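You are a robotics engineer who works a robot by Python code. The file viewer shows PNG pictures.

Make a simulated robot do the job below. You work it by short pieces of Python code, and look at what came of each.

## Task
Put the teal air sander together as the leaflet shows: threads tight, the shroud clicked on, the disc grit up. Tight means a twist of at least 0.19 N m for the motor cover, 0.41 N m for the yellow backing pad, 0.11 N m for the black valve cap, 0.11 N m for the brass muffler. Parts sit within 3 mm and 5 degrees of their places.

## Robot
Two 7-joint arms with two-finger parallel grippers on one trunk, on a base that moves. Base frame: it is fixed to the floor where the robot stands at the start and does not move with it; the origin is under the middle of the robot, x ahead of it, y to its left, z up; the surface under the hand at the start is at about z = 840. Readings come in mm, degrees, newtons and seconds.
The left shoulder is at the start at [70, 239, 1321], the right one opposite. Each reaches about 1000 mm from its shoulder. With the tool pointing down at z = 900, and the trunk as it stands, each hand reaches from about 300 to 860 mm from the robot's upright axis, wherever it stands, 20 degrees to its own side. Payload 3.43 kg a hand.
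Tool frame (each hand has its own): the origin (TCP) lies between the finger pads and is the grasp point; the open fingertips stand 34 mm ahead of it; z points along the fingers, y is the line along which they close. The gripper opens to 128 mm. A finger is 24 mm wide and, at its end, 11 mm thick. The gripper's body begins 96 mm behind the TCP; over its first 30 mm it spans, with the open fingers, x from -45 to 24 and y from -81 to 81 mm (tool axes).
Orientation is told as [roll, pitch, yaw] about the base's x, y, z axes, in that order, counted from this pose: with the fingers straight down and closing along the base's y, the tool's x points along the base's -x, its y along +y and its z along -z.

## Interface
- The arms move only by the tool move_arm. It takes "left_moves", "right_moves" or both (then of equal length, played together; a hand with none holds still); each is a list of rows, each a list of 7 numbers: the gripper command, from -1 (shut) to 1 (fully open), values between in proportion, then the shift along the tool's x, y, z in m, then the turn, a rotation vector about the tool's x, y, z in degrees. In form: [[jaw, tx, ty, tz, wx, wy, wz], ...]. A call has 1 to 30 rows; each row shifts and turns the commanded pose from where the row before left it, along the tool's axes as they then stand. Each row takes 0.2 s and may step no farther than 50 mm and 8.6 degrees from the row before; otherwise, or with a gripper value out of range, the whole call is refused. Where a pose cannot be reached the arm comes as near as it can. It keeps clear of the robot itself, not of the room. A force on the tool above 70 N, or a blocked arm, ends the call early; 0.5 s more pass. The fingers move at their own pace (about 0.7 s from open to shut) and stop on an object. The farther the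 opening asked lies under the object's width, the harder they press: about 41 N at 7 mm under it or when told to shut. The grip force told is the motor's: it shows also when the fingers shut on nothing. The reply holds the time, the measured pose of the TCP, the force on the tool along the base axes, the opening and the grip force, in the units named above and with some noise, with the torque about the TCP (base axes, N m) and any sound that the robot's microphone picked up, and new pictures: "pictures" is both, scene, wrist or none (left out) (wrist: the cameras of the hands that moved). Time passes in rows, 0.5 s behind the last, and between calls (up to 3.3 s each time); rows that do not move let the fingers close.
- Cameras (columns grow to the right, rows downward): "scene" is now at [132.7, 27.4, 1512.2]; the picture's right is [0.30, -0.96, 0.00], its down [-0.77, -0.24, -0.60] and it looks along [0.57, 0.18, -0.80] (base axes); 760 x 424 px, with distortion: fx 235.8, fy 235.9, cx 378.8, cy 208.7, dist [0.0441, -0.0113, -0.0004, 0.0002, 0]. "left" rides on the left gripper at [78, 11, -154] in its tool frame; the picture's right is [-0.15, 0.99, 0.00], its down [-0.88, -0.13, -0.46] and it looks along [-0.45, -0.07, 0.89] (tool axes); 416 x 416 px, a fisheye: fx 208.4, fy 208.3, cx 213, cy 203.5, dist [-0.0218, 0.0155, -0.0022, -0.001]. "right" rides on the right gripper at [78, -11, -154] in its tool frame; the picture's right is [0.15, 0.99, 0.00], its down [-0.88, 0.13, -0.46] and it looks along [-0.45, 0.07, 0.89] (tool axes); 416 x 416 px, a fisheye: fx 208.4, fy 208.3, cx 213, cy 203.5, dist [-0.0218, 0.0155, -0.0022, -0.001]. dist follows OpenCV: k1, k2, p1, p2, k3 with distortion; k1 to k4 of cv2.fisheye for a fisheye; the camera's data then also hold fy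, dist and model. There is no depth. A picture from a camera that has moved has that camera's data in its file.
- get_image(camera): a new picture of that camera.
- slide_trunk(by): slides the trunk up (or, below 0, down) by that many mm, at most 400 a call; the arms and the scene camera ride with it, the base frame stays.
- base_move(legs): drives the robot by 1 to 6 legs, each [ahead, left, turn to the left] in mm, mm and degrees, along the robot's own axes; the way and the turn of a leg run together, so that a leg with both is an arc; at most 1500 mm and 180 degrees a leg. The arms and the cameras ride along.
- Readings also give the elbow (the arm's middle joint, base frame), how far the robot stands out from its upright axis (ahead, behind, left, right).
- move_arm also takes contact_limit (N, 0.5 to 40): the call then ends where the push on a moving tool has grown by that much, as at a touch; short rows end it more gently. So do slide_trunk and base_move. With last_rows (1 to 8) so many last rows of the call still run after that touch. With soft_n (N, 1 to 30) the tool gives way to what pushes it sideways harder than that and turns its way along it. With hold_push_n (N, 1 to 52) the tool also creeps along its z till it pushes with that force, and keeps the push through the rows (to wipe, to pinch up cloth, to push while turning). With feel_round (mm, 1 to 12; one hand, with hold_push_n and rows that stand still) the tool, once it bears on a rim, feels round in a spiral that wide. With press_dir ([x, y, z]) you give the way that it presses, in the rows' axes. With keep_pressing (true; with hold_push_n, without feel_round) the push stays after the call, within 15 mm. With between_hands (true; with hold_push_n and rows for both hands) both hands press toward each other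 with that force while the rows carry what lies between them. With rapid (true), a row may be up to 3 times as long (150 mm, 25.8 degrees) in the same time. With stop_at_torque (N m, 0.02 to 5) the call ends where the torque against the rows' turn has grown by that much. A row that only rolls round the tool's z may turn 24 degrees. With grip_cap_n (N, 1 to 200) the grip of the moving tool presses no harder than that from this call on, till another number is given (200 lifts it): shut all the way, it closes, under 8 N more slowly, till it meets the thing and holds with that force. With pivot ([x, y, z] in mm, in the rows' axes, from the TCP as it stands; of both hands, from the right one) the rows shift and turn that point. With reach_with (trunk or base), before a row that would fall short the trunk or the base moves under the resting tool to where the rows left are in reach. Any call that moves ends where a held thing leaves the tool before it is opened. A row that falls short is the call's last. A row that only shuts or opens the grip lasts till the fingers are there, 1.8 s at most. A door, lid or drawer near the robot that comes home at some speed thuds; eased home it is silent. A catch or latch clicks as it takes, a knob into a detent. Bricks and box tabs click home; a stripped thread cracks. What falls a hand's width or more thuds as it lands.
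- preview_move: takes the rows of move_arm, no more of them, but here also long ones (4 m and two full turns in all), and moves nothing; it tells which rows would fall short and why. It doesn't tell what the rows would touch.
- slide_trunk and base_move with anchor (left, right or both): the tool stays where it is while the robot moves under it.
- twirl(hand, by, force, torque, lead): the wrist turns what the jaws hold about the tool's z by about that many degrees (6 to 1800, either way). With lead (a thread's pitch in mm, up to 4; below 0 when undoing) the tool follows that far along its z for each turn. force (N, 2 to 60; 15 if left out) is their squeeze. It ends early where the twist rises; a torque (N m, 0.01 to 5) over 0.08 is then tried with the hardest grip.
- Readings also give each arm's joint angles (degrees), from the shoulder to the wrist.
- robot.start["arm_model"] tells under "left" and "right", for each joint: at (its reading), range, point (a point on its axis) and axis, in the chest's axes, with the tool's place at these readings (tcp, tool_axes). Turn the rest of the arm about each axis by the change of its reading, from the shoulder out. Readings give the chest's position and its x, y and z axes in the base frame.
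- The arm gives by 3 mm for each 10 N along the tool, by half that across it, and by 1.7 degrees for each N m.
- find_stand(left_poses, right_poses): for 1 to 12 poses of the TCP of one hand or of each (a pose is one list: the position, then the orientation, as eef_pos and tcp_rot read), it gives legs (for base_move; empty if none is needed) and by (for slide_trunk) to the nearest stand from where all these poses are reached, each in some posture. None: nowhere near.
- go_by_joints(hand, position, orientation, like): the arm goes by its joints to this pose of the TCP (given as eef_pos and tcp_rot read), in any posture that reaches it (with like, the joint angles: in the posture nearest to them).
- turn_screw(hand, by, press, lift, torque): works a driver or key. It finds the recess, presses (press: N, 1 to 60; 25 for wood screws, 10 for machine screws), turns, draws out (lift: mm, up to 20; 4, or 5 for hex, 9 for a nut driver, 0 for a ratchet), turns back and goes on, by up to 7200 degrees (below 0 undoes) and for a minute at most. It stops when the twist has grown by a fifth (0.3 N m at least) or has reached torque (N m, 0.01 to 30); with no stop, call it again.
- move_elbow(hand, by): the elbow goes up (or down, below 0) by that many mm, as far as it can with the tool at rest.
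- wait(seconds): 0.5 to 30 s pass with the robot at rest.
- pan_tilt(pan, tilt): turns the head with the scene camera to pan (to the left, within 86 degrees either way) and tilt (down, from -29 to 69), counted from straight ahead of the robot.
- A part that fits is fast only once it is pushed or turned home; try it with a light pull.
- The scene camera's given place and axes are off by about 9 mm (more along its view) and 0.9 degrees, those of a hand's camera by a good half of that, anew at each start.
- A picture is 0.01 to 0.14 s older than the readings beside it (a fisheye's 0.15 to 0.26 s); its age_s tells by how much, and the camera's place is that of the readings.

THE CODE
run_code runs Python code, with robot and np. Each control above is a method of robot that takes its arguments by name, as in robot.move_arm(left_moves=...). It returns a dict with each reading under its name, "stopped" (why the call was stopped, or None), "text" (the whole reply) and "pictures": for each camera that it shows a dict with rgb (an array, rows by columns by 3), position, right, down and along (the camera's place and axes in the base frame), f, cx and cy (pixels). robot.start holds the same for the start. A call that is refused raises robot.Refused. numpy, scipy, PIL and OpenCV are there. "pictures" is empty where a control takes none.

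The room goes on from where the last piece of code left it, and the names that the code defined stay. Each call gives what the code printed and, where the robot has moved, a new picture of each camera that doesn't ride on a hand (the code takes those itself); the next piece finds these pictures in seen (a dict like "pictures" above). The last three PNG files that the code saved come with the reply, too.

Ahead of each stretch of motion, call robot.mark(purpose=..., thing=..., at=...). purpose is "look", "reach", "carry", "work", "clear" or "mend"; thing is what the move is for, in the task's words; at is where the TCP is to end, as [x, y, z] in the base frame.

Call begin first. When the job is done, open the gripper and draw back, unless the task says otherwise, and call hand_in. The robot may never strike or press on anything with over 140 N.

Request:
begin()

```text
The code runs in /workdir/runs/start0.
clock: 0.0
left_eef_pos: [412.9, 559.8, 1218.2]
left_tcp_rot: [0.0, 0.0, 0.2]
left_ft_force: [0.1, -0.1, 0.6]
left_wrist_torque: [0.0, -0.02, 0.0]
left_opening: 128.2
left_grasp_force: 0.1
left_joint angles: [44.5, 85.4, -18.9, 112.6, 97.1, -114.9, 26.7]
left_elbow: [122.5, 664.1, 1310.1]
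right_eef_pos: [441.1, 38.1, 1250.3]
right_tcp_rot: [-0.1, 0.1, 0.0]
right_ft_force: [-0.9, 0.5, 0.3]
right_wrist_torque: [-0.04, 0.06, -0.03]
right_opening: 128.2
right_grasp_force: 0.1
right_joint angles: [109.2, 12.4, -84.1, 112.1, -69.0, 91.9, -78.9]
right_elbow: [469.8, -300.2, 1463.0]
trunk travel left (down, up): [-801.0, 139.0]
robot x, y, heading: [-3.6, 0.8, 0.2]
stands out: [550.0, 299.0, 741.0, 361.0]
chest position: [3.1, 3.8, 1320.5]
chest axes: [[1.0, 0.0, -0.0032], [0.0, 1.0, -0.0021], [0.0032, 0.0021, 1.0]]
head pan, tilt: [17.2, 53.2]
at 0 s; pictures: scene
```

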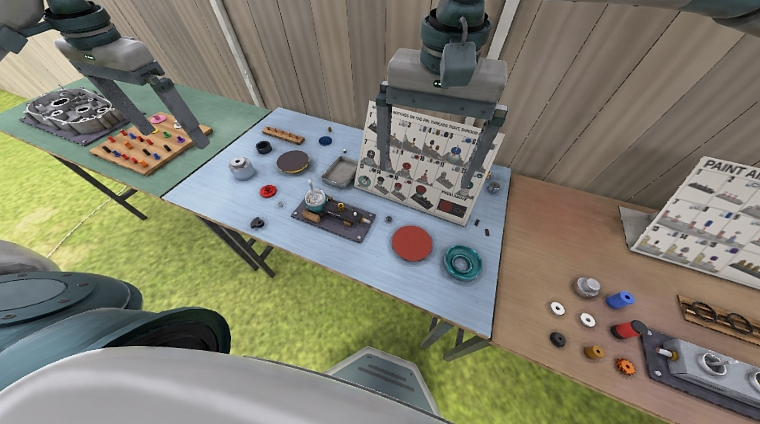

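```python
from PIL import Image
import cv2, json
print(robot.start.keys())
for k,v in robot.start.items():
    if k not in('pictures','text'): print(k,v)
P={}
for c in ['scene','left','right']:
    r=robot.get_image(camera=c)
    print(r.keys())
    p=r['pictures'][c]
    P[c]=p
    print({k:v for k,v in p.items() if k!='rgb'})
    im=Image.fromarray(p['rgb'])
    im.resize((im.width*2,im.height*2),Image.LANCZOS).save(f'{c}0.png')
```

```text
dict_keys(['stopped', 'text', 'clock', 'left_eef_pos', 'left_tcp_rot', 'left_ft_force', 'left_wrist_torque', 'left_opening', 'left_grasp_force', 'left_joint angles', 'left_elbow', 'right_eef_pos', 'right_tcp_rot', 'right_ft_force', 'right_wrist_torque', 'right_opening', 'right_grasp_force', 'right_joint angles', 'right_elbow', 'trunk travel left (down, up)', 'robot x, y, heading', 'stands out', 'chest position', 'chest axes', 'head pan, tilt', 'pictures', 'arm_model'])
stopped None
clock 0.0
left_eef_pos [412.9, 559.8, 1218.2]
left_tcp_rot [0.0, 0.0, 0.2]
left_ft_force [0.1, -0.1, 0.6]
left_wrist_torque [0.0, -0.02, 0.0]
left_opening 128.2
left_grasp_force 0.1
left_joint angles [44.5, 85.4, -18.9, 112.6, 97.1, -114.9, 26.7]
left_elbow [122.5, 664.1, 1310.1]
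right_eef_pos [441.1, 38.1, 1250.3]
right_tcp_rot [-0.1, 0.1, 0.0]
right_ft_force [-0.9, 0.5, 0.3]
right_wrist_torque [-0.04, 0.06, -0.03]
right_opening 128.2
right_grasp_force 0.1
right_joint angles [109.2, 12.4, -84.1, 112.1, -69.0, 91.9, -78.9]
right_elbow [469.8, -300.2, 1463.0]
trunk travel left (down, up) [-801.0, 139.0]
robot x, y, heading [-3.6, 0.8, 0.2]
stands out [550.0, 299.0, 741.0, 361.0]
chest position [3.1, 3.8, 1320.5]
chest axes [[1.0, 0.0, -0.0032], [0.0, 1.0, -0.0021], [0.0032, 0.0021, 1.0]]
head pan, tilt [17.2, 53.2]
arm_model {'left': {'at': [44.52, 85.41, -18.88, 112.64, 97.11, -114.87, 26.73], 'range': [[-66.0, 170.0], [-23.0, 147.0], [-147.0, 147.0], [2.0, 144.0], [-164.0, 164.0], [-115.0, 115.0], [-172.0, 172.0]], 'point': [[65.8, 160.5, 0.9], [65.8, 236.6, 1.1], [73.0, 364.7, -6.0], [119.3, 662.8, -8.1], [219.3, 648.5, 41.3], [404.4, 555.0, 138.3], [404.7, 555.2, 83.3]], 'axis': [[0.0, -1.0, -0.0021], [0.7108, -0.0015, 0.7034], [-0.0563, -0.9969, 0.0548], [0.4334, -0.0738, -0.8982], [-0.8085, 0.4085, -0.4236], [-0.4488, -0.8936, -0.0053], [-0.0054, -0.0032, 1.0]], 'slides': [False, False, False, False, False, False, False], 'tcp': [405.7, 555.8, -97.7], 'tool_axes': [[-1.0, -0.0011, -0.0054], [-0.0011, 1.0, 0.0032], [0.0054, 0.0032, -1.0]]}, 'right': {'at': [109.18, 12.39, -84.1, 112.07, -69.01, 91.93, -78.94], 'range': [[-66.0, 170.0], [-23.0, 147.0], [-147.0, 147.0], [2.0, 144.0], [-164.0, 164.0], [-115.0, 115.0], [-172.0, 172.0]], 'point': [[65.8, -166.1, 0.2], [65.8, -242.3, 0.1], [184.2, -269.9, 41.6], [466.0, -302.8, 144.1], [475.3, -191.7, 159.9], [431.5, 32.8, 168.1], [431.8, 33.0, 113.1]], 'axis': [[0.0, -1.0, -0.0021], [0.3315, 0.002, -0.9434], [0.9215, -0.2152, 0.3233], [-0.3506, -0.1024, 0.9309], [-0.1913, 0.9809, 0.0359], [-0.9815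, -0.1912, -0.0059], [0.0054, 0.0033, -1.0]], 'slides': [False, False, False, False, False, False, False], 'tcp': [432.8, 33.6, -67.9], 'tool_axes': [[-1.0, 0.0007, -0.0054], [0.0007, 1.0, 0.0033], [0.0054, 0.0033, -1.0]]}}
dict_keys(['stopped', 'text', 'taken', 'pictures'])
{'position': array([ 132.7,   27.4, 1512.2]), 'right': array([ 0.296 , -0.9552,  0.0011]), 'down': array([-0.7669, -0.2383, -0.5959]), 'along': array([ 0.5695,  0.1756, -0.803 ]), 'f': 235.8, 'cx': 378.8, 'cy': 208.7, 'fy': 235.9, 'dist': array([ 0.0441, -0.0113, -0.0004,  0.0002,  0.    ]), 'model': 'radial', 'age_s': 0.088}
dict_keys(['stopped', 'text', 'taken', 'pictures'])
{'position': array([ 335.7,  572.6, 1370.8]), 'right': array([ 0.1451,  0.9894, -0.0017]), 'down': array([ 0.8807, -0.1283,  0.4559]), 'along': array([ 0.4509, -0.0677, -0.89  ]), 'f': 208.4, 'cx': 213.0, 'cy': 203.5, 'fy': 208.3, 'dist': array([-0.0218,  0.0155, -0.0022, -0.001 ]), 'model': 'fisheye', 'age_s': 0.192}
dict_keys(['stopped', 'text', 'taken', 'pictures'])
{'position': array([ 362.9,   27.4, 1403.5]), 'right': array([-1.453e-01,  9.894e-01, -9.000e-04]), 'down': array([0.8815, 0.1299, 0.4541]), 'along': array([ 0.4493,  0.0652, -0.891 ]), 'f': 208.4, 'cx': 213.0, 'cy': 203.5, 'fy': 208.3, 'dist': array([-0.0218,  0.0155, -0.0022, -0.001 ]), 'model': 'fisheye', 'age_s': 0.168}
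at 0 s; pictures: scene0.png, left0.png, right0.png
```

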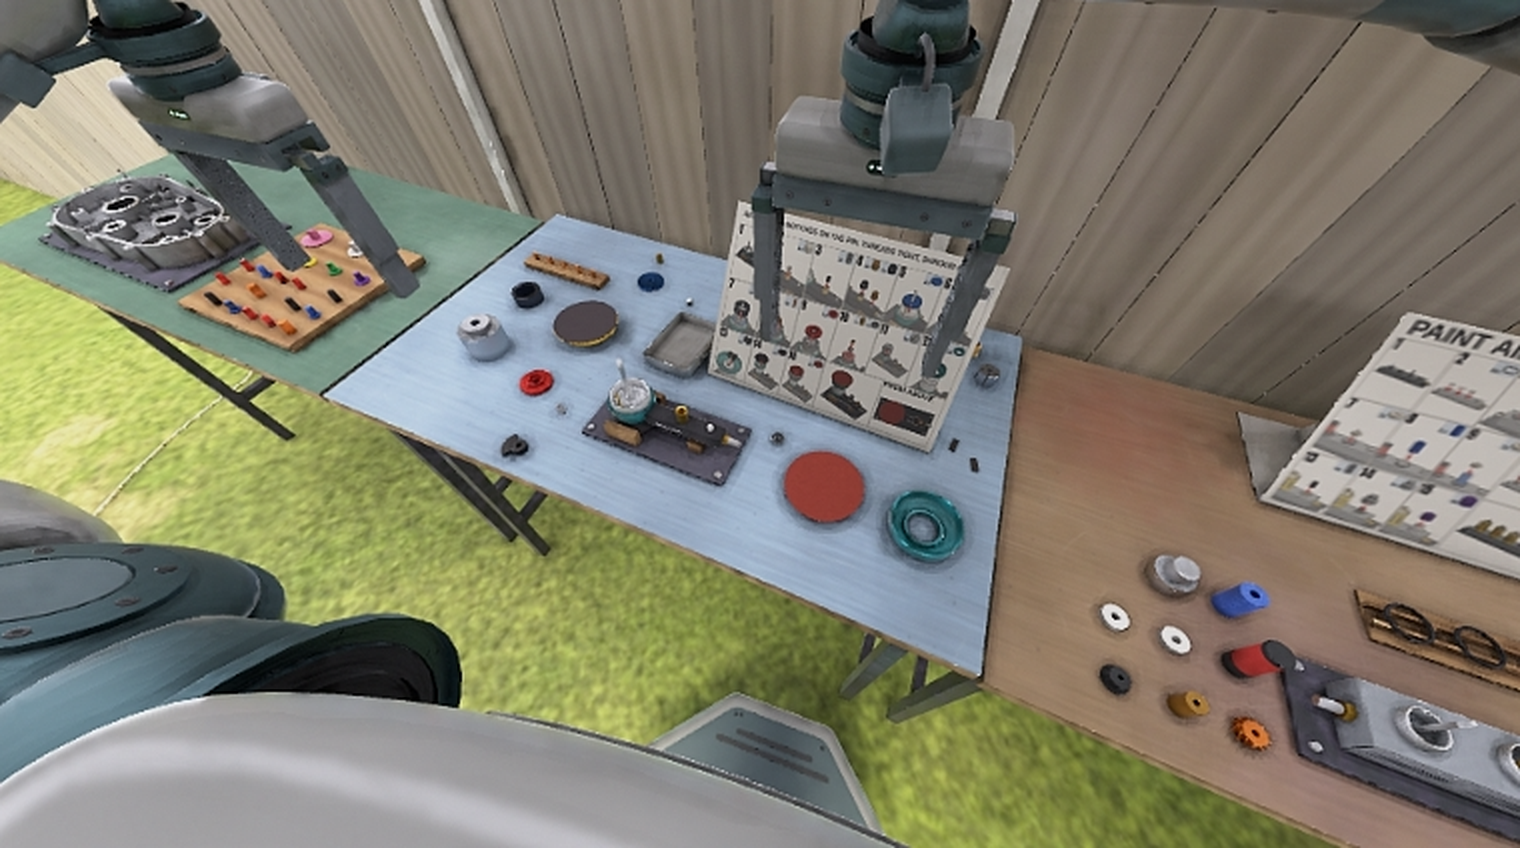

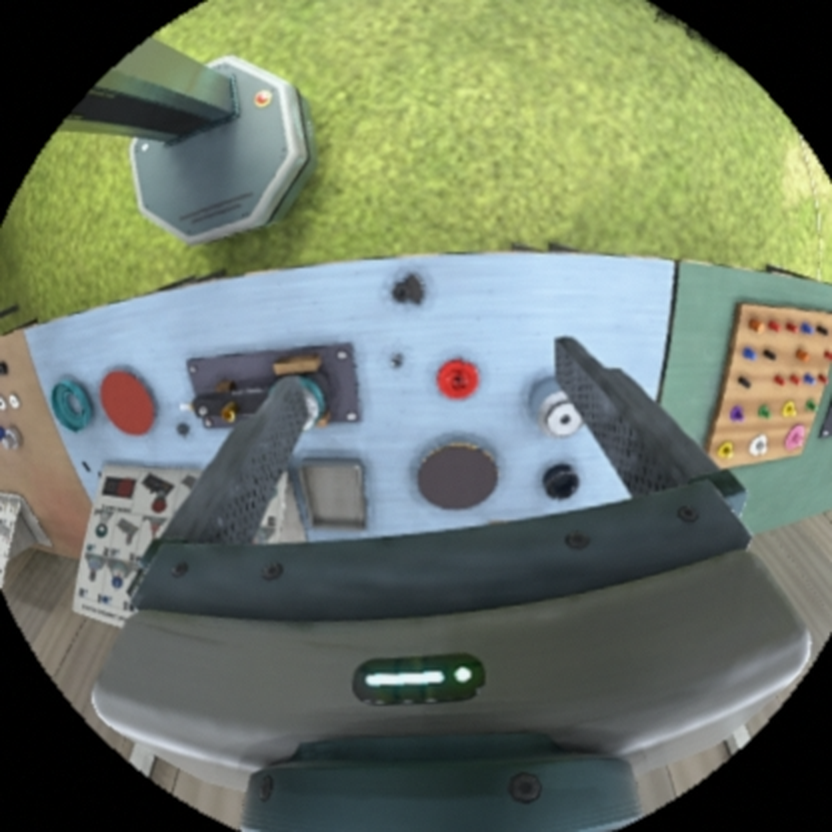

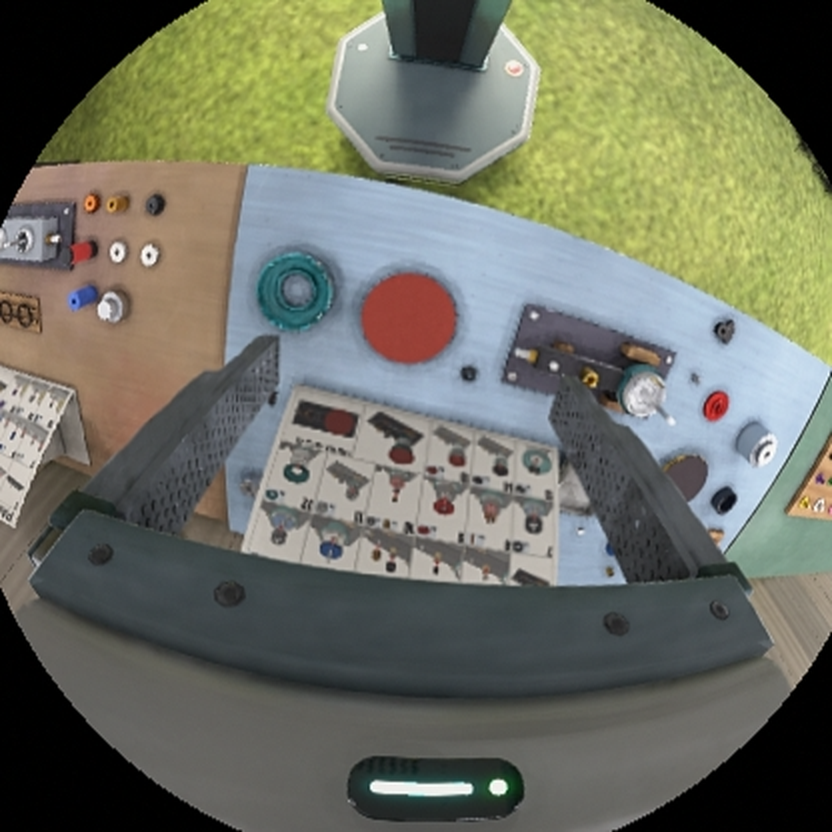

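```python
from scipy.spatial.transform import Rotation as Rot
def shot(c,n=4):
    ps=[robot.get_image(camera=c)['pictures'][c] for i in range(n)]
    p=dict(ps[-1]); p['rgb']=np.mean([q['rgb'].astype(float) for q in ps],0).round().astype(np.uint8)
    for k in ['position','right','down','along']:
        p[k]=np.mean([np.array(q[k],float) for q in ps],0)
    return p
def camR(p):
    R=np.array([p['right'],p['down'],p['along']],float).T
    U,_,V=np.linalg.svd(R); return U@V
def K(p): return np.array([[p['f'],0,p['cx']],[0,p['fy'],p['cy']],[0,0,1.]])
def proj(p,X):
    X=np.atleast_2d(np.array(X,float)); Xc=(X-p['position'])@camR(p)
    d=p['dist']
    if p['model']=='fisheye':
        r=np.hypot(Xc[:,0],Xc[:,1]); th=np.arctan2(r,Xc[:,2])
        td=th*(1+d[0]*th**2+d[1]*th**4+d[2]*th**6+d[3]*th**8)
        s=td/np.maximum(r,1e-9)
        return np.c_[p['f']*Xc[:,0]*s+p['cx'],p['fy']*Xc[:,1]*s+p['cy']]
    x=Xc[:,0]/Xc[:,2];y=Xc[:,1]/Xc[:,2];r2=x*x+y*y
    k=1+d[0]*r2+d[1]*r2**2+d[4]*r2**3
    xd=x*k+2*d[2]*x*y+d[3]*(r2+2*x*x); yd=y*k+d[2]*(r2+2*y*y)+2*d[3]*x*y
    return np.c_[p['f']*xd+p['cx'],p['fy']*yd+p['cy']]
def ray(p,uv):
    uv=np.atleast_2d(np.array(uv,float)); d=p['dist']
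    x=(uv[:,0]-p['cx'])/p['f']; y=(uv[:,1]-p['cy'])/p['fy']
    if p['model']=='fisheye':
        td=np.hypot(x,y); th=td.copy()
        for i in range(20): th=td/(1+d[0]*th**2+d[1]*th**4+d[2]*th**6+d[3]*th**8)
        s=np.sin(th)/np.maximum(td,1e-9)
        v=np.c_[x*s,y*s,np.cos(th)]
    else:
        u=cv2.undistortPoints(uv.reshape(-1,1,2),K(p),np.array(d,float)).reshape(-1,2)
        v=np.c_[u,np.ones(len(u))]; v/=np.linalg.norm(v,axis=1)[:,None]
    return v@camR(p).T
def onz(p,uv,z):
    v=ray(p,uv); t=(z-p['position'][2])/v[:,2]
    return np.squeeze(p['position']+v*t[:,None])
def tri(obs):
    A=np.zeros((3,3));b=np.zeros(3)
    for p,uv in obs:
        v=ray(p,uv)[0]; M=np.eye(3)-np.outer(v,v); A+=M; b+=M@p['position']
    X=np.linalg.solve(A,b)
    return X,[np.round(proj(p,X)[0]-uv,2) for p,uv in obs]
def crop(p,box,s,name,grid=0):
    im=Image.fromarray(p['rgb'] if isinstance(p,dict) else p).crop(box)
    im=im.resize((int(im.width*s),int(im.height*s)),Image.BICUBIC)
    if grid:
        from PIL import ImageDraw
        d=ImageDraw.Draw(im)
        for u in range((box[0]//grid+1)*grid,box[2],grid):
            X=(u-box[0]+.5)*s; d.line([(X,0),(X,8)],fill=(255,255,0)); d.text((X+2,8),str(u),fill=(255,255,0))
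        for v in range((box[1]//grid+1)*grid,box[3],grid):
            Y=(v-box[1]+.5)*s; d.line([(0,Y),(8,Y)],fill=(255,255,0)); d.text((10,Y-5),str(v),fill=(255,255,0))
    im.save(name); return im
S0=shot('scene',8); L0=shot('left',8); R0=shot('right',8)
crop(S0,(345,90,525,240),7,'a.png',20)
crop(S0,(210,110,400,260),7,'b.png',20)
crop(R0,(100,110,400,300),4.5,'c.png',20)
print(robot.get_image(camera='scene')['text'])
```

```text
taken
at 0 s; pictures: a.png, b.png, c.png
```

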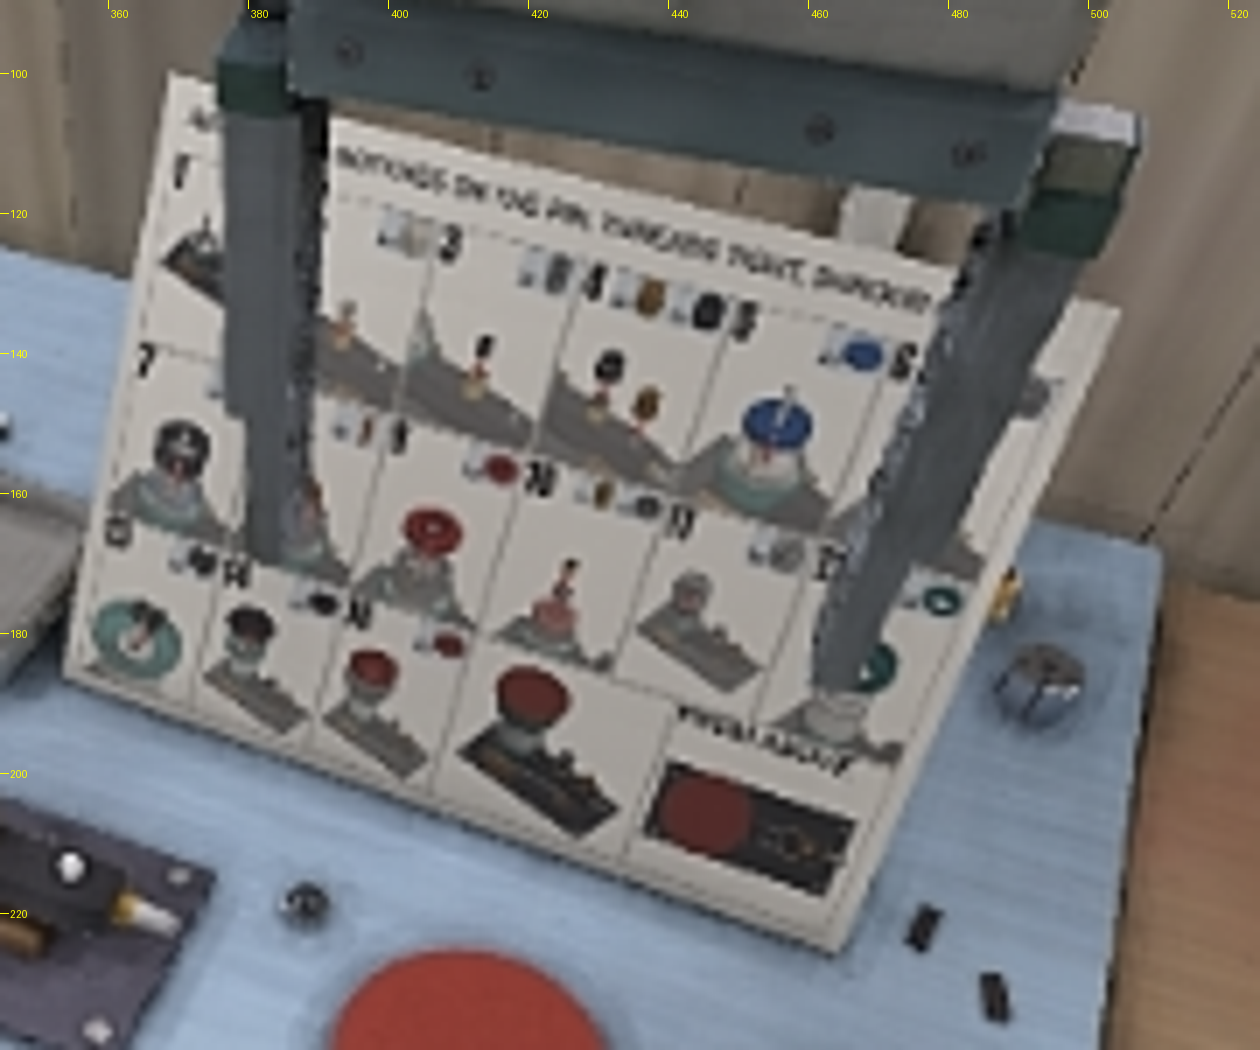

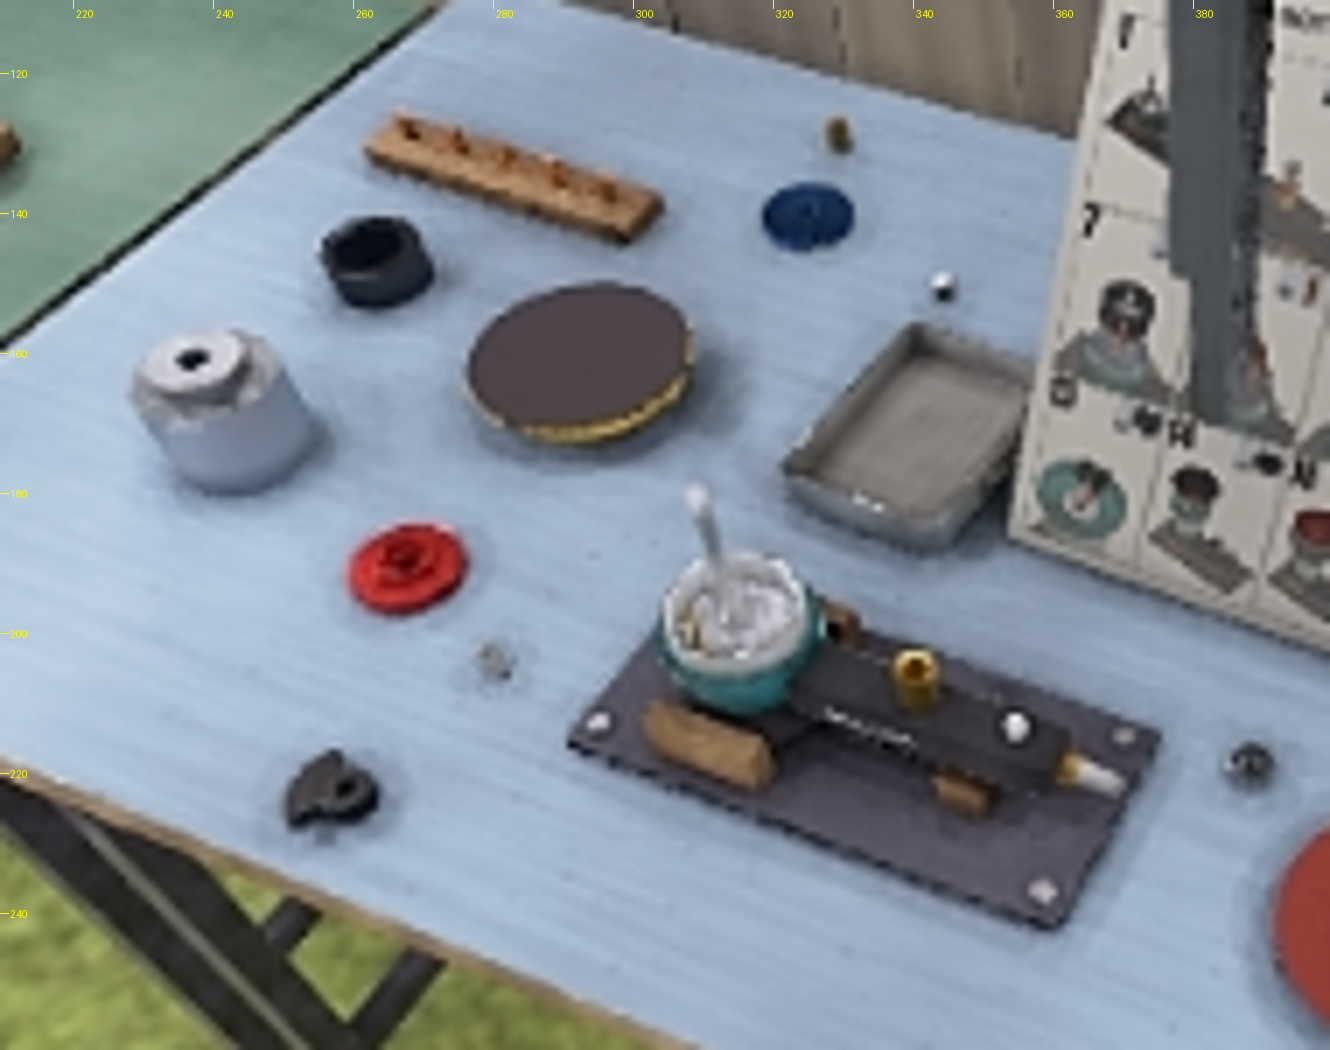

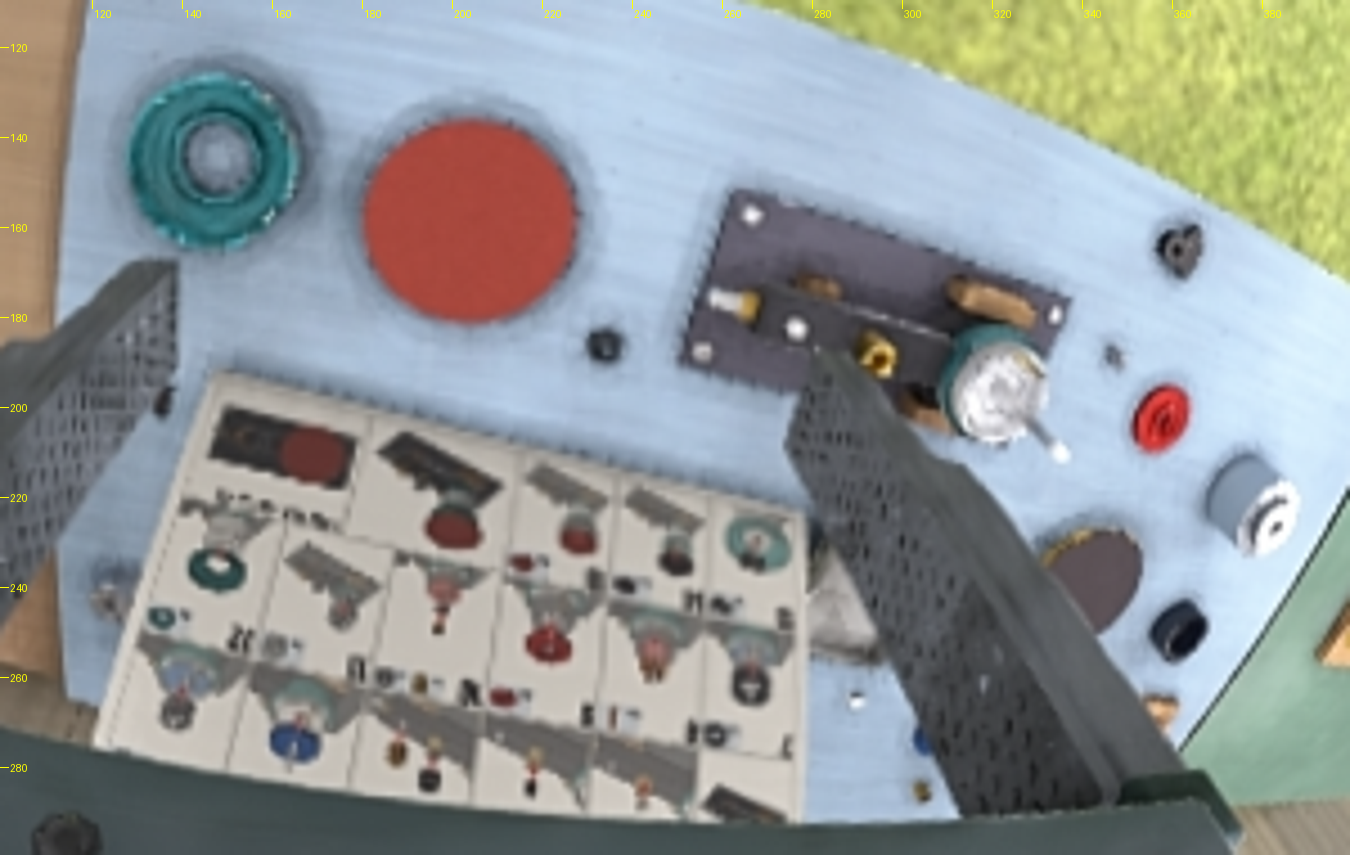

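```python
def a2(x,y): return np.array([345+x/7-.5,90+y/7-.5])
def b2(x,y): return np.array([210+x/7-.5,110+y/7-.5])
def c2(x,y): return np.array([100+x/4.5-.5,110+y/4.5-.5])
for n,s,r in [('leaf BR',a2(838,955),c2(220,372)),('leaf BL',a2(63,680),c2(808,510)),('bearing',a2(305,905),c2(604,346)),('shaft top',b2(697,497),c2(1060,451)),('valve',b2(915,665),c2(878,358)),('muf',b2(1016,726),c2(797,328)),('bolt',b2(1043,890),c2(751,214)),('bolt2',b2(597,721),c2(1055,314)),('ball',b2(942,285),c2(857,702)),('red',b2(407,565),c2(1162,418)),('cover',b2(193,358),c2(1275,528)),('step5',a2(778,425),c2(295,742)),('step9',a2(432,530),c2(548,645)),('fromabove',a2(705,812),c2(314,453))]:
    X,e=tri([(S0,s),(R0,r)]); print(n,X.round(1),e)
for n,s in [('TL',a2(170,72)),('TR',a2(1120,312))]: print(n,ray(S0,s))
for n,s in dict(vanes1=b2(410,130),vanes5=b2(608,190),cyl=b2(380,275),pad=b2(580,360),blue=b2(808,215),muff=b2(838,138),cw=b2(335,795),spring=b2(495,662),tray=b2(915,440),rotor=a2(1040,700),key=a2(1005,600),blk1=a2(922,928),blk2=a2(995,997),disc=(412,243),shroud=(462,263),tblFL=(163,198),tblFR=(491,338),tblBR=(511,168),tblBL=(277,107)).items():
    print(n,onz(S0,s,845).round())
```

```text
leaf BR [ 645.1 -131.7  818.3] [array([ 2.12, -0.32]), array([ 2.09, -0.56])]
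leaf BL [699.4 306.7 817.2] [array([-0.03, -0.03]), array([-0.04, -0.03])]
bearing [592.1 129.5 816.8] [array([1.34, 0.54]), array([1.62, 0.41])]
shaft top [545.5 376.6 985.1] [array([0.  , 0.01]), array([0.01, 0.01])]
valve [536.8 279.2 910.8] [array([0.72, 0.62]), array([0.92, 0.57])]
muf [534.8 231.4 885.9] [array([0.66, 0.47]), array([0.84, 0.42])]
bolt [479.3 199.7 842.3] [array([0.97, 0.55]), array([1.19, 0.45])]
bolt2 [501.7 442.8 846.3] [array([0.47, 0.5 ]), array([0.54, 0.43])]
ball [908.3 433.9 802.1] [array([-0.12, -0.21]), array([-0.15, -0.19])]
red [565.2 591.4 842.9] [array([0.26, 0.35]), array([0.27, 0.29])]
cover [619.6 728.4 903.8] [array([0.04, 0.08]), array([0.04, 0.06])]
step5 [ 793.   -36.4 1009.8] [array([ 2.28, -0.87]), array([ 2.37, -1.02])]
step9 [780.  118.  908.4] [array([0.97, 0.45]), array([1.2 , 0.39])]
fromabove [668.9 -51.3 872.8] [array([ 2.17, -0.16]), array([ 2.35, -0.38])]
TL [[ 0.82492218  0.2951641  -0.48205969]]
TR [[ 0.82256753 -0.21479657 -0.52654069]]
vanes1 [898. 801. 845.]
vanes5 [881. 647. 845.]
cyl [764. 737. 845.]
pad [734. 585. 845.]
blue [897. 515. 845.]
muff [977. 530. 845.]
cw [429. 542. 845.]
spring [522. 513. 845.]
tray [732. 373. 845.]
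rotor [ 816. -206.  845.]
key [ 887. -185.  845.]
blk1 [ 649. -156.  845.]
blk2 [ 620. -190.  845.]
disc [508.  32. 845.]
shroud [ 486. -124.  845.]
tblFL [424. 917. 845.]
tblFR [ 308. -209.  845.]
tblBR [ 954. -270.  845.]
tblBL [1065.  856.  845.]
at 0 s; pictures: none, as the robot has not moved
```

```python
RD=np.diag([-1.,1,-1])
def RPY(r,p,y): return Rot.from_euler('xyz',[r,p,y],degrees=True).as_matrix()@RD
def toRPY(R): return Rot.from_matrix(R@RD).as_euler('xyz',degrees=True)
ST=dict(robot.start)
JAW={'left':1.,'right':1.}
def upd(r):
    for k,v in r.items():
        if k!='pictures': ST[k]=v
    return r
def pose(h): return np.array(ST[h+'_eef_pos'],float),RPY(*ST[h+'_tcp_rot'])
def jw(mm): return float(np.clip(mm/64.-1,-1,1))
def show(r,hs=('left','right')):
    print('t',r.get('clock'),'stopped',r.get('stopped'))
    for h in hs:
        print(' ',h,r[h+'_eef_pos'],r[h+'_tcp_rot'],'F',r[h+'_ft_force'],'T',r[h+'_wrist_torque'],'open',r[h+'_opening'],'grip',r[h+'_grasp_force'],'J',r[h+'_joint angles'])
    for l in r['text'].split('\n'):
        if not any(l.startswith(x) for x in ('left_','right_','clock','trunk travel','robot x','stands out','chest','head pan')): print('  >',l)
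def rows_from(p,R,poses,jaws):
    rows=[]
    for (q,Q),j in zip(poses,jaws):
        t=R.T@(q-p)/1000; w=Rot.from_matrix(R.T@Q).as_rotvec(degrees=True)
        rows.append([float(j)]+[float(x) for x in t]+[float(x) for x in w]); p,R=q,Q
    return rows
def plan(p,R,wps,v=42,w=7.5,n=None,blend=25,ease=True):
    """smooth path through waypoints [(pos,R)], corners rounded; returns list of poses"""
    from scipy.spatial.transform import Slerp
    pts=[(np.array(p,float),R)]+[(np.array(a,float),b) for a,b in wps]
    L=[max(np.linalg.norm(b[0]-a[0])/v,np.degrees(Rot.from_matrix(a[1].T@b[1]).magnitude())/w,1e-4) for a,b in zip(pts[:-1],pts[1:])]
    s=np.r_[0,np.cumsum(L)]; tot=s[-1]
    sl=Slerp(s,Rot.from_matrix([x[1] for x in pts])); PP=np.array([x[0] for x in pts])
    def pos(u):
        q=np.array([np.interp(u,s,PP[:,i]) for i in range(3)])
        for k in range(1,len(pts)-1):
            b=min(blend/v,L[k-1]/2,L[k]/2)
            if abs(u-s[k])<b:
                t=(u-s[k]+b)/(2*b); A=np.array([np.interp(s[k]-b,s,PP[:,i]) for i in range(3)]); B=np.array([np.interp(s[k]+b,s,PP[:,i]) for i in range(3)])
                q=(1-t)**2*A+2*t*(1-t)*PP[k]+t*t*B
        return q
    N=n or int(np.ceil(tot+(1.2 if ease else 0)))
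    wt=np.ones(N)
    if ease and N>=3:
        wt[0]=.55; wt[-1]=.4
        if N>=5: wt[-2]=.85
    us=np.cumsum(wt)/wt.sum()*tot
    return [(pos(u),sl(min(u,tot)).as_matrix()) for u in us]
def mk(h,wps,jaw=None,**k):
    p,R=pose(h); ps=plan(p,R,wps,**k)
    j=JAW[h] if jaw is None else jaw
    return rows_from(p,R,ps,[j]*len(ps))
def send(h,rows,quiet=False,**kw):
    for i in range(0,len(rows),30):
        r=upd(robot.move_arm(**{h+'_moves':rows[i:i+30]},**kw)); JAW[h]=rows[i:i+30][-1][0]
        if r['stopped']: break
    if not quiet: show(r,(h,))
    return r
def go(h,wps,jaw=None,v=42,w=7.5,blend=25,quiet=False,**kw):
    return send(h,mk(h,wps,jaw,v=v,w=w,blend=blend),quiet,**kw)
def prev(h,wps):
    p,R=pose(h); rows=mk(h,wps)
    if len(rows)>30: rows=rows_from(p,R,plan(p,R,wps,n=30),[JAW[h]]*30)
    r=robot.preview_move(**{h+'_moves':rows}); print(r['text']); return r
CAMT={'left':np.array([78,11,-154.]),'right':np.array([78,-11,-154.])}
BL=onz(S0,a2(63,680),840); BR=onz(S0,a2(838,955),840); print(BL,BR)
lu=(BL-BR)/np.linalg.norm(BL-BR); lh=np.array([lu[1],-lu[0],0])
for c,uv in ((BL,a2(170,72)),(BR,a2(1120,312))):
    v=ray(S0,uv)[0]; t=((c-S0['position'])@lu)/(v@lu); T=S0['position']+t*v; print(T,(T-c)@lh,T[2]-840,np.linalg.norm(BL-BR))
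lv=lh*np.cos(np.radians(60))+np.array([0,0,np.sin(np.radians(60))]); ln=np.cross(lv,lu); print(lu,lv,ln)
LC=(BL+BR)/2+150*lv; print(LC)
yawL=np.degrees(np.arctan2(lh[1],lh[0])); print(yawL)
Rl=RPY(0,-65,yawL)
cam=LC+ln*235-lu*90+lv*0
if ln[2]<0: ln=-ln; cam=LC+ln*235-lu*90
tcp=cam-Rl@CAMT['right']; print(cam,tcp,(tcp+Rl[:,2]*34-LC)@ln)
prev('right',[(tcp,Rl)])
```

```text
[680.70430257 297.38778232 840.        ] [ 625.63221325 -120.16942993  840.        ]
[ 831.62792357  277.48229657 1103.7675655 ] 152.2306399453005 263.7675655010096 421.1733141105303
[ 771.48938189 -139.40669558 1103.29909968] 147.1203114220621 263.2990996833503 421.1733141105303
[0.13075873 0.99141422 0.        ] [ 0.49570711 -0.06537937  0.8660254 ] [-0.8585899   0.11324039  0.5       ]
[727.52432433  78.80227115 969.90381057]
-7.513438835182284
[ 513.98741195   16.186482   1087.40381057] [ 686.48002855    4.53149871 1093.01260565] 54.51354469306912
every row is in reach
at 0 s; pictures: scene
```

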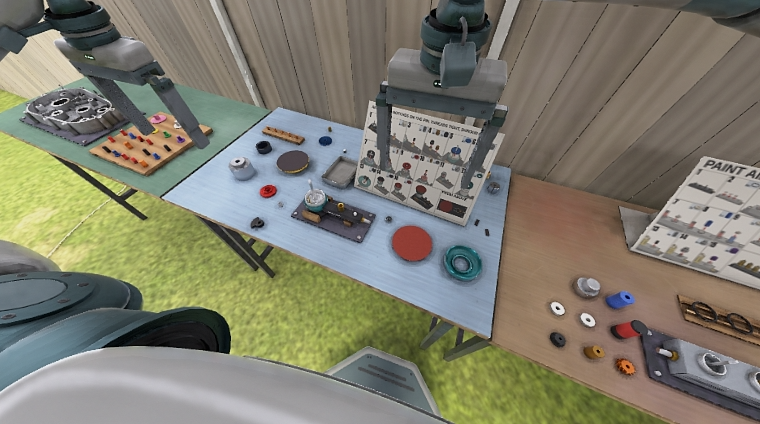

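```python
robot.mark(purpose='look',thing='leaflet',at=[float(x) for x in tcp])
r=go('right',[(tcp,Rl)])
R1=shot('right',8)
def rect(p,O,U,V,w,h,s,interp=cv2.INTER_CUBIC):
    a,b=np.meshgrid(np.arange(int(w*s))/s,np.arange(int(h*s))/s)
    X=O+a.reshape(-1,1)*U+b.reshape(-1,1)*V
    uv=proj(p,X).astype(np.float32).reshape(a.shape+(2,))
    return cv2.remap(p['rgb'],uv[...,0],uv[...,1],interp)
LO=BL+lv*315+lu*15
Image.fromarray(rect(R1,LO,-lu,-lv,450,330,3.4)).save('a.png')
crop(R1,(0,0,416,416),2.5,'b.png')
```

```text
t 3.4 stopped None
  right [683.3, 2.4, 1093.8] [0.5, -65.0, -7.7] F [-0.2, 0.1, 1.2] T [0.0, 0.02, -0.01] open 128.2 grip 0.1 J [98.1, 6.9, -120.1, 110.4, -151.6, 92.8, -54.6]
  > right joints allow a turn about the tool's z of: [240.0, -140.0]
at 3 s; pictures: scene, a.png, b.png
```

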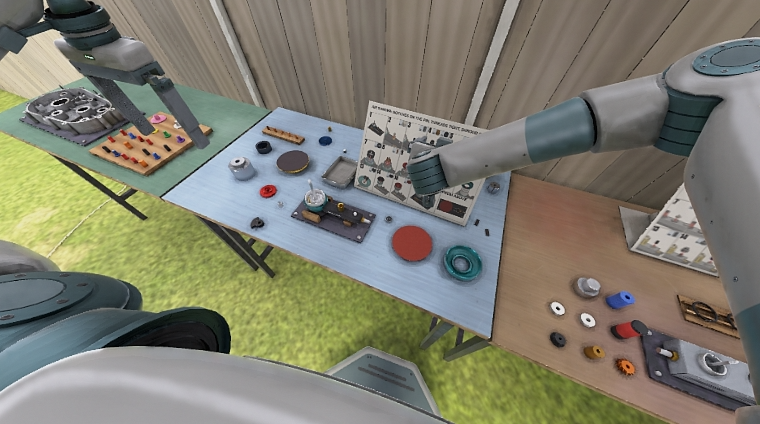

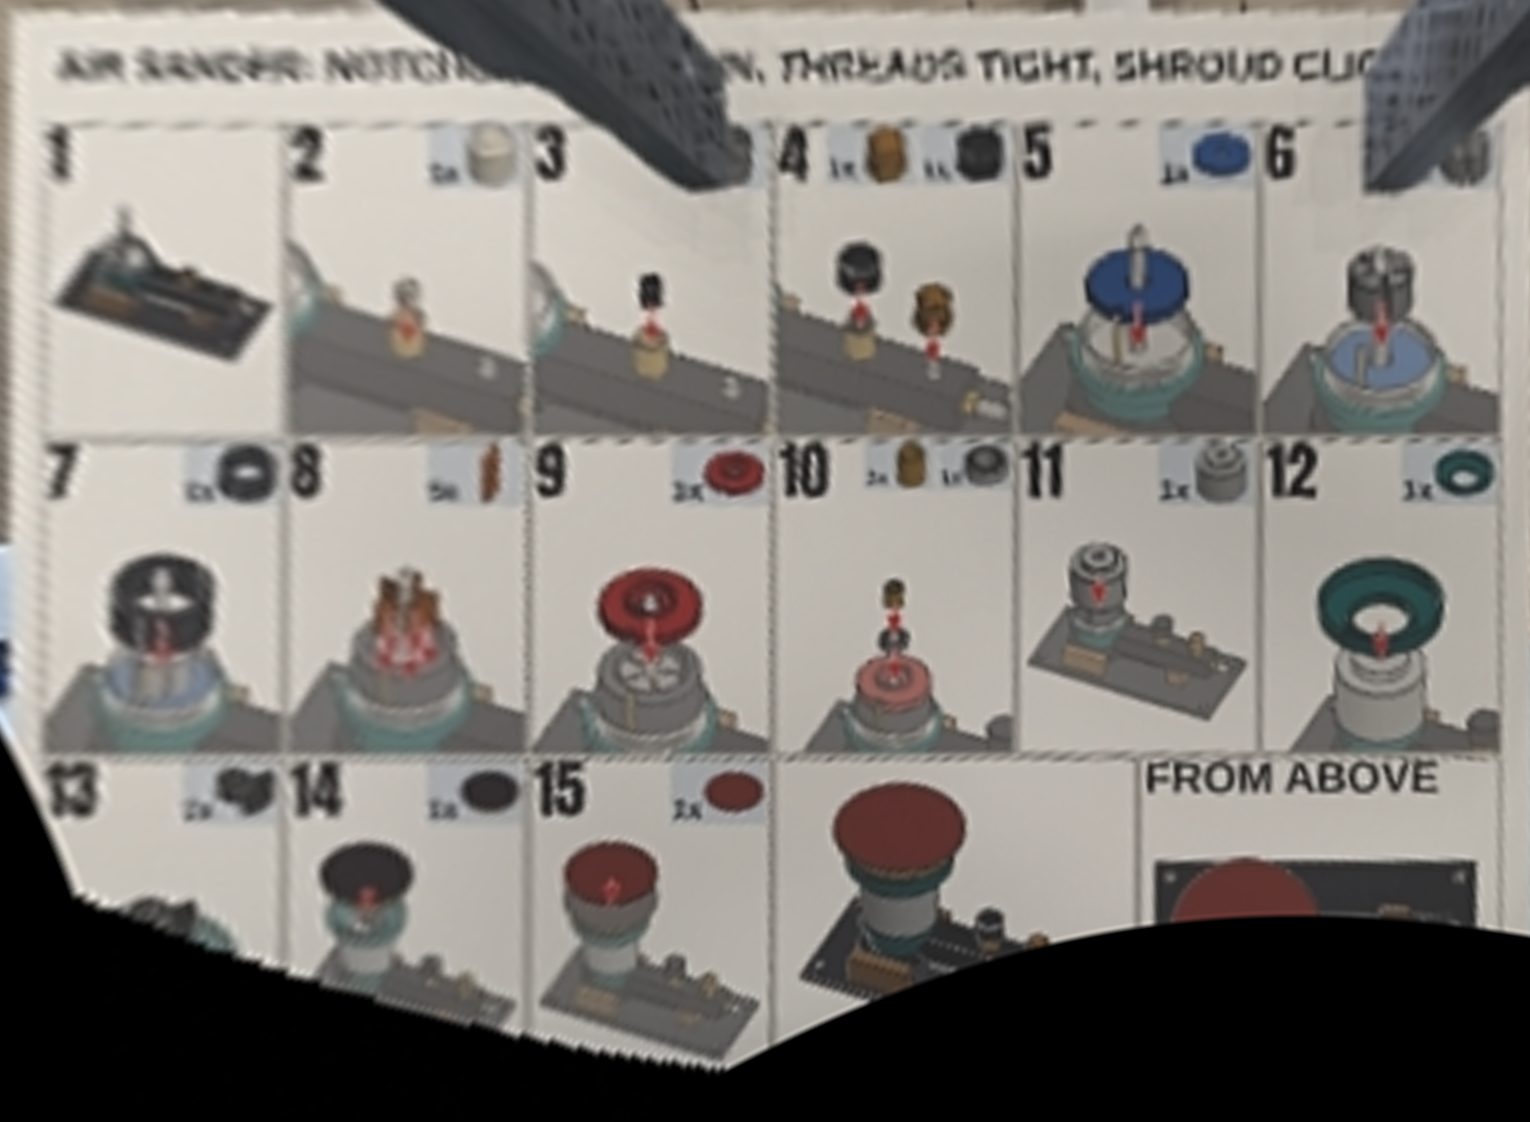

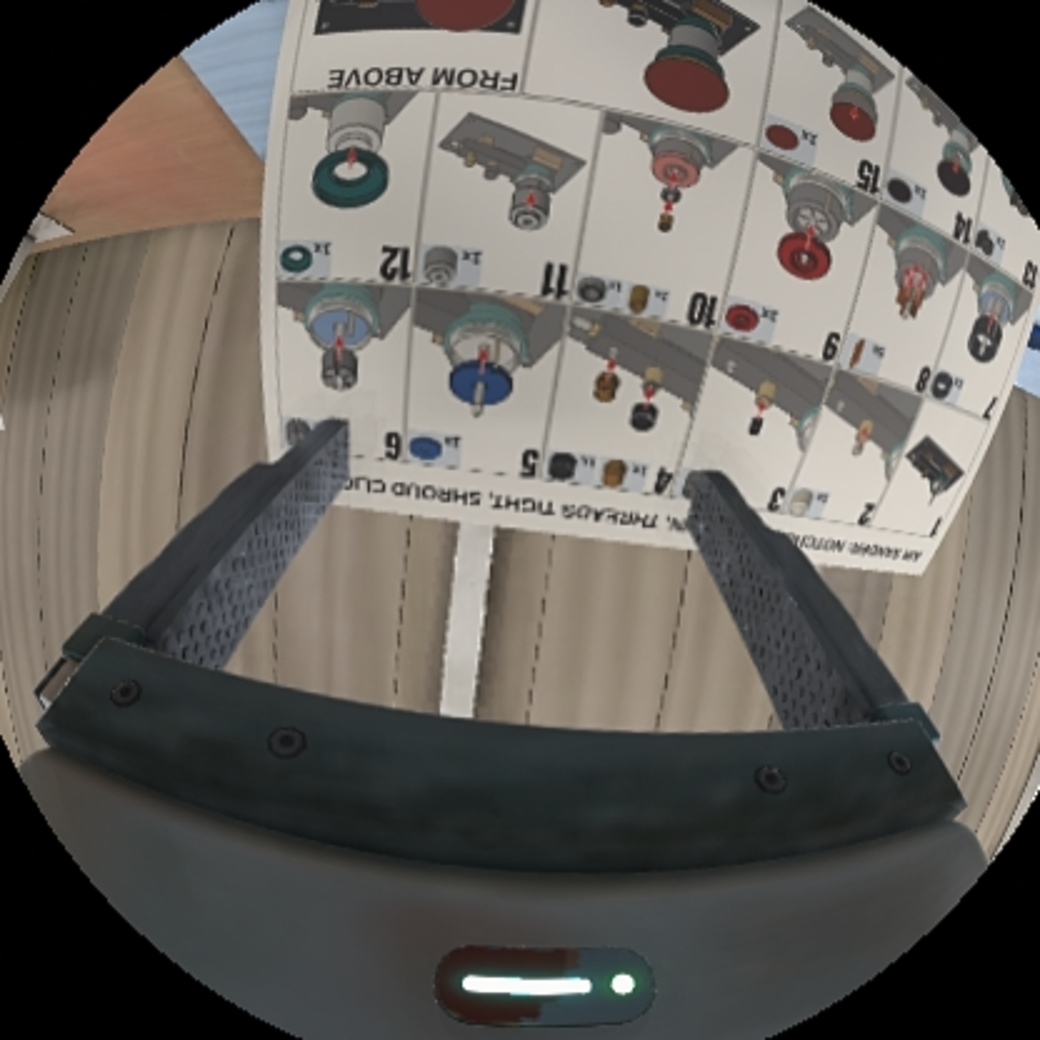

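```python
def sharp(a,s,k=1.0):
    a=a.astype(np.float32); b=cv2.GaussianBlur(a,(0,0),s); return np.clip(a+k*(a-b),0,255).astype(np.uint8)
def panel(p,x,y,w,h,s,name,k=1.2):
    q=dict(p); q['rgb']=sharp(p['rgb'],1.0,k)
    a=rect(q,LO-lu*x-lv*y,-lu,-lv,w,h,s,cv2.INTER_LANCZOS4)
    a=(np.clip(a/215.,0,1)**.75*255).astype(np.uint8)
    Image.fromarray(a).save(name)
R1=shot('right',16)
panel(R1,225,33,220,100,7,'a.png')
panel(R1,150,128,220,100,7,'b.png')
panel(R1,225,128,220,150,6,'c.png')
p=R1; print(p['position']-RPY(*ST['right_tcp_rot'])@CAMT['right'])
```

```text
[ 683.34227822    2.6271476  1094.55184118]
at 3 s; pictures: a.png, b.png, c.png
```

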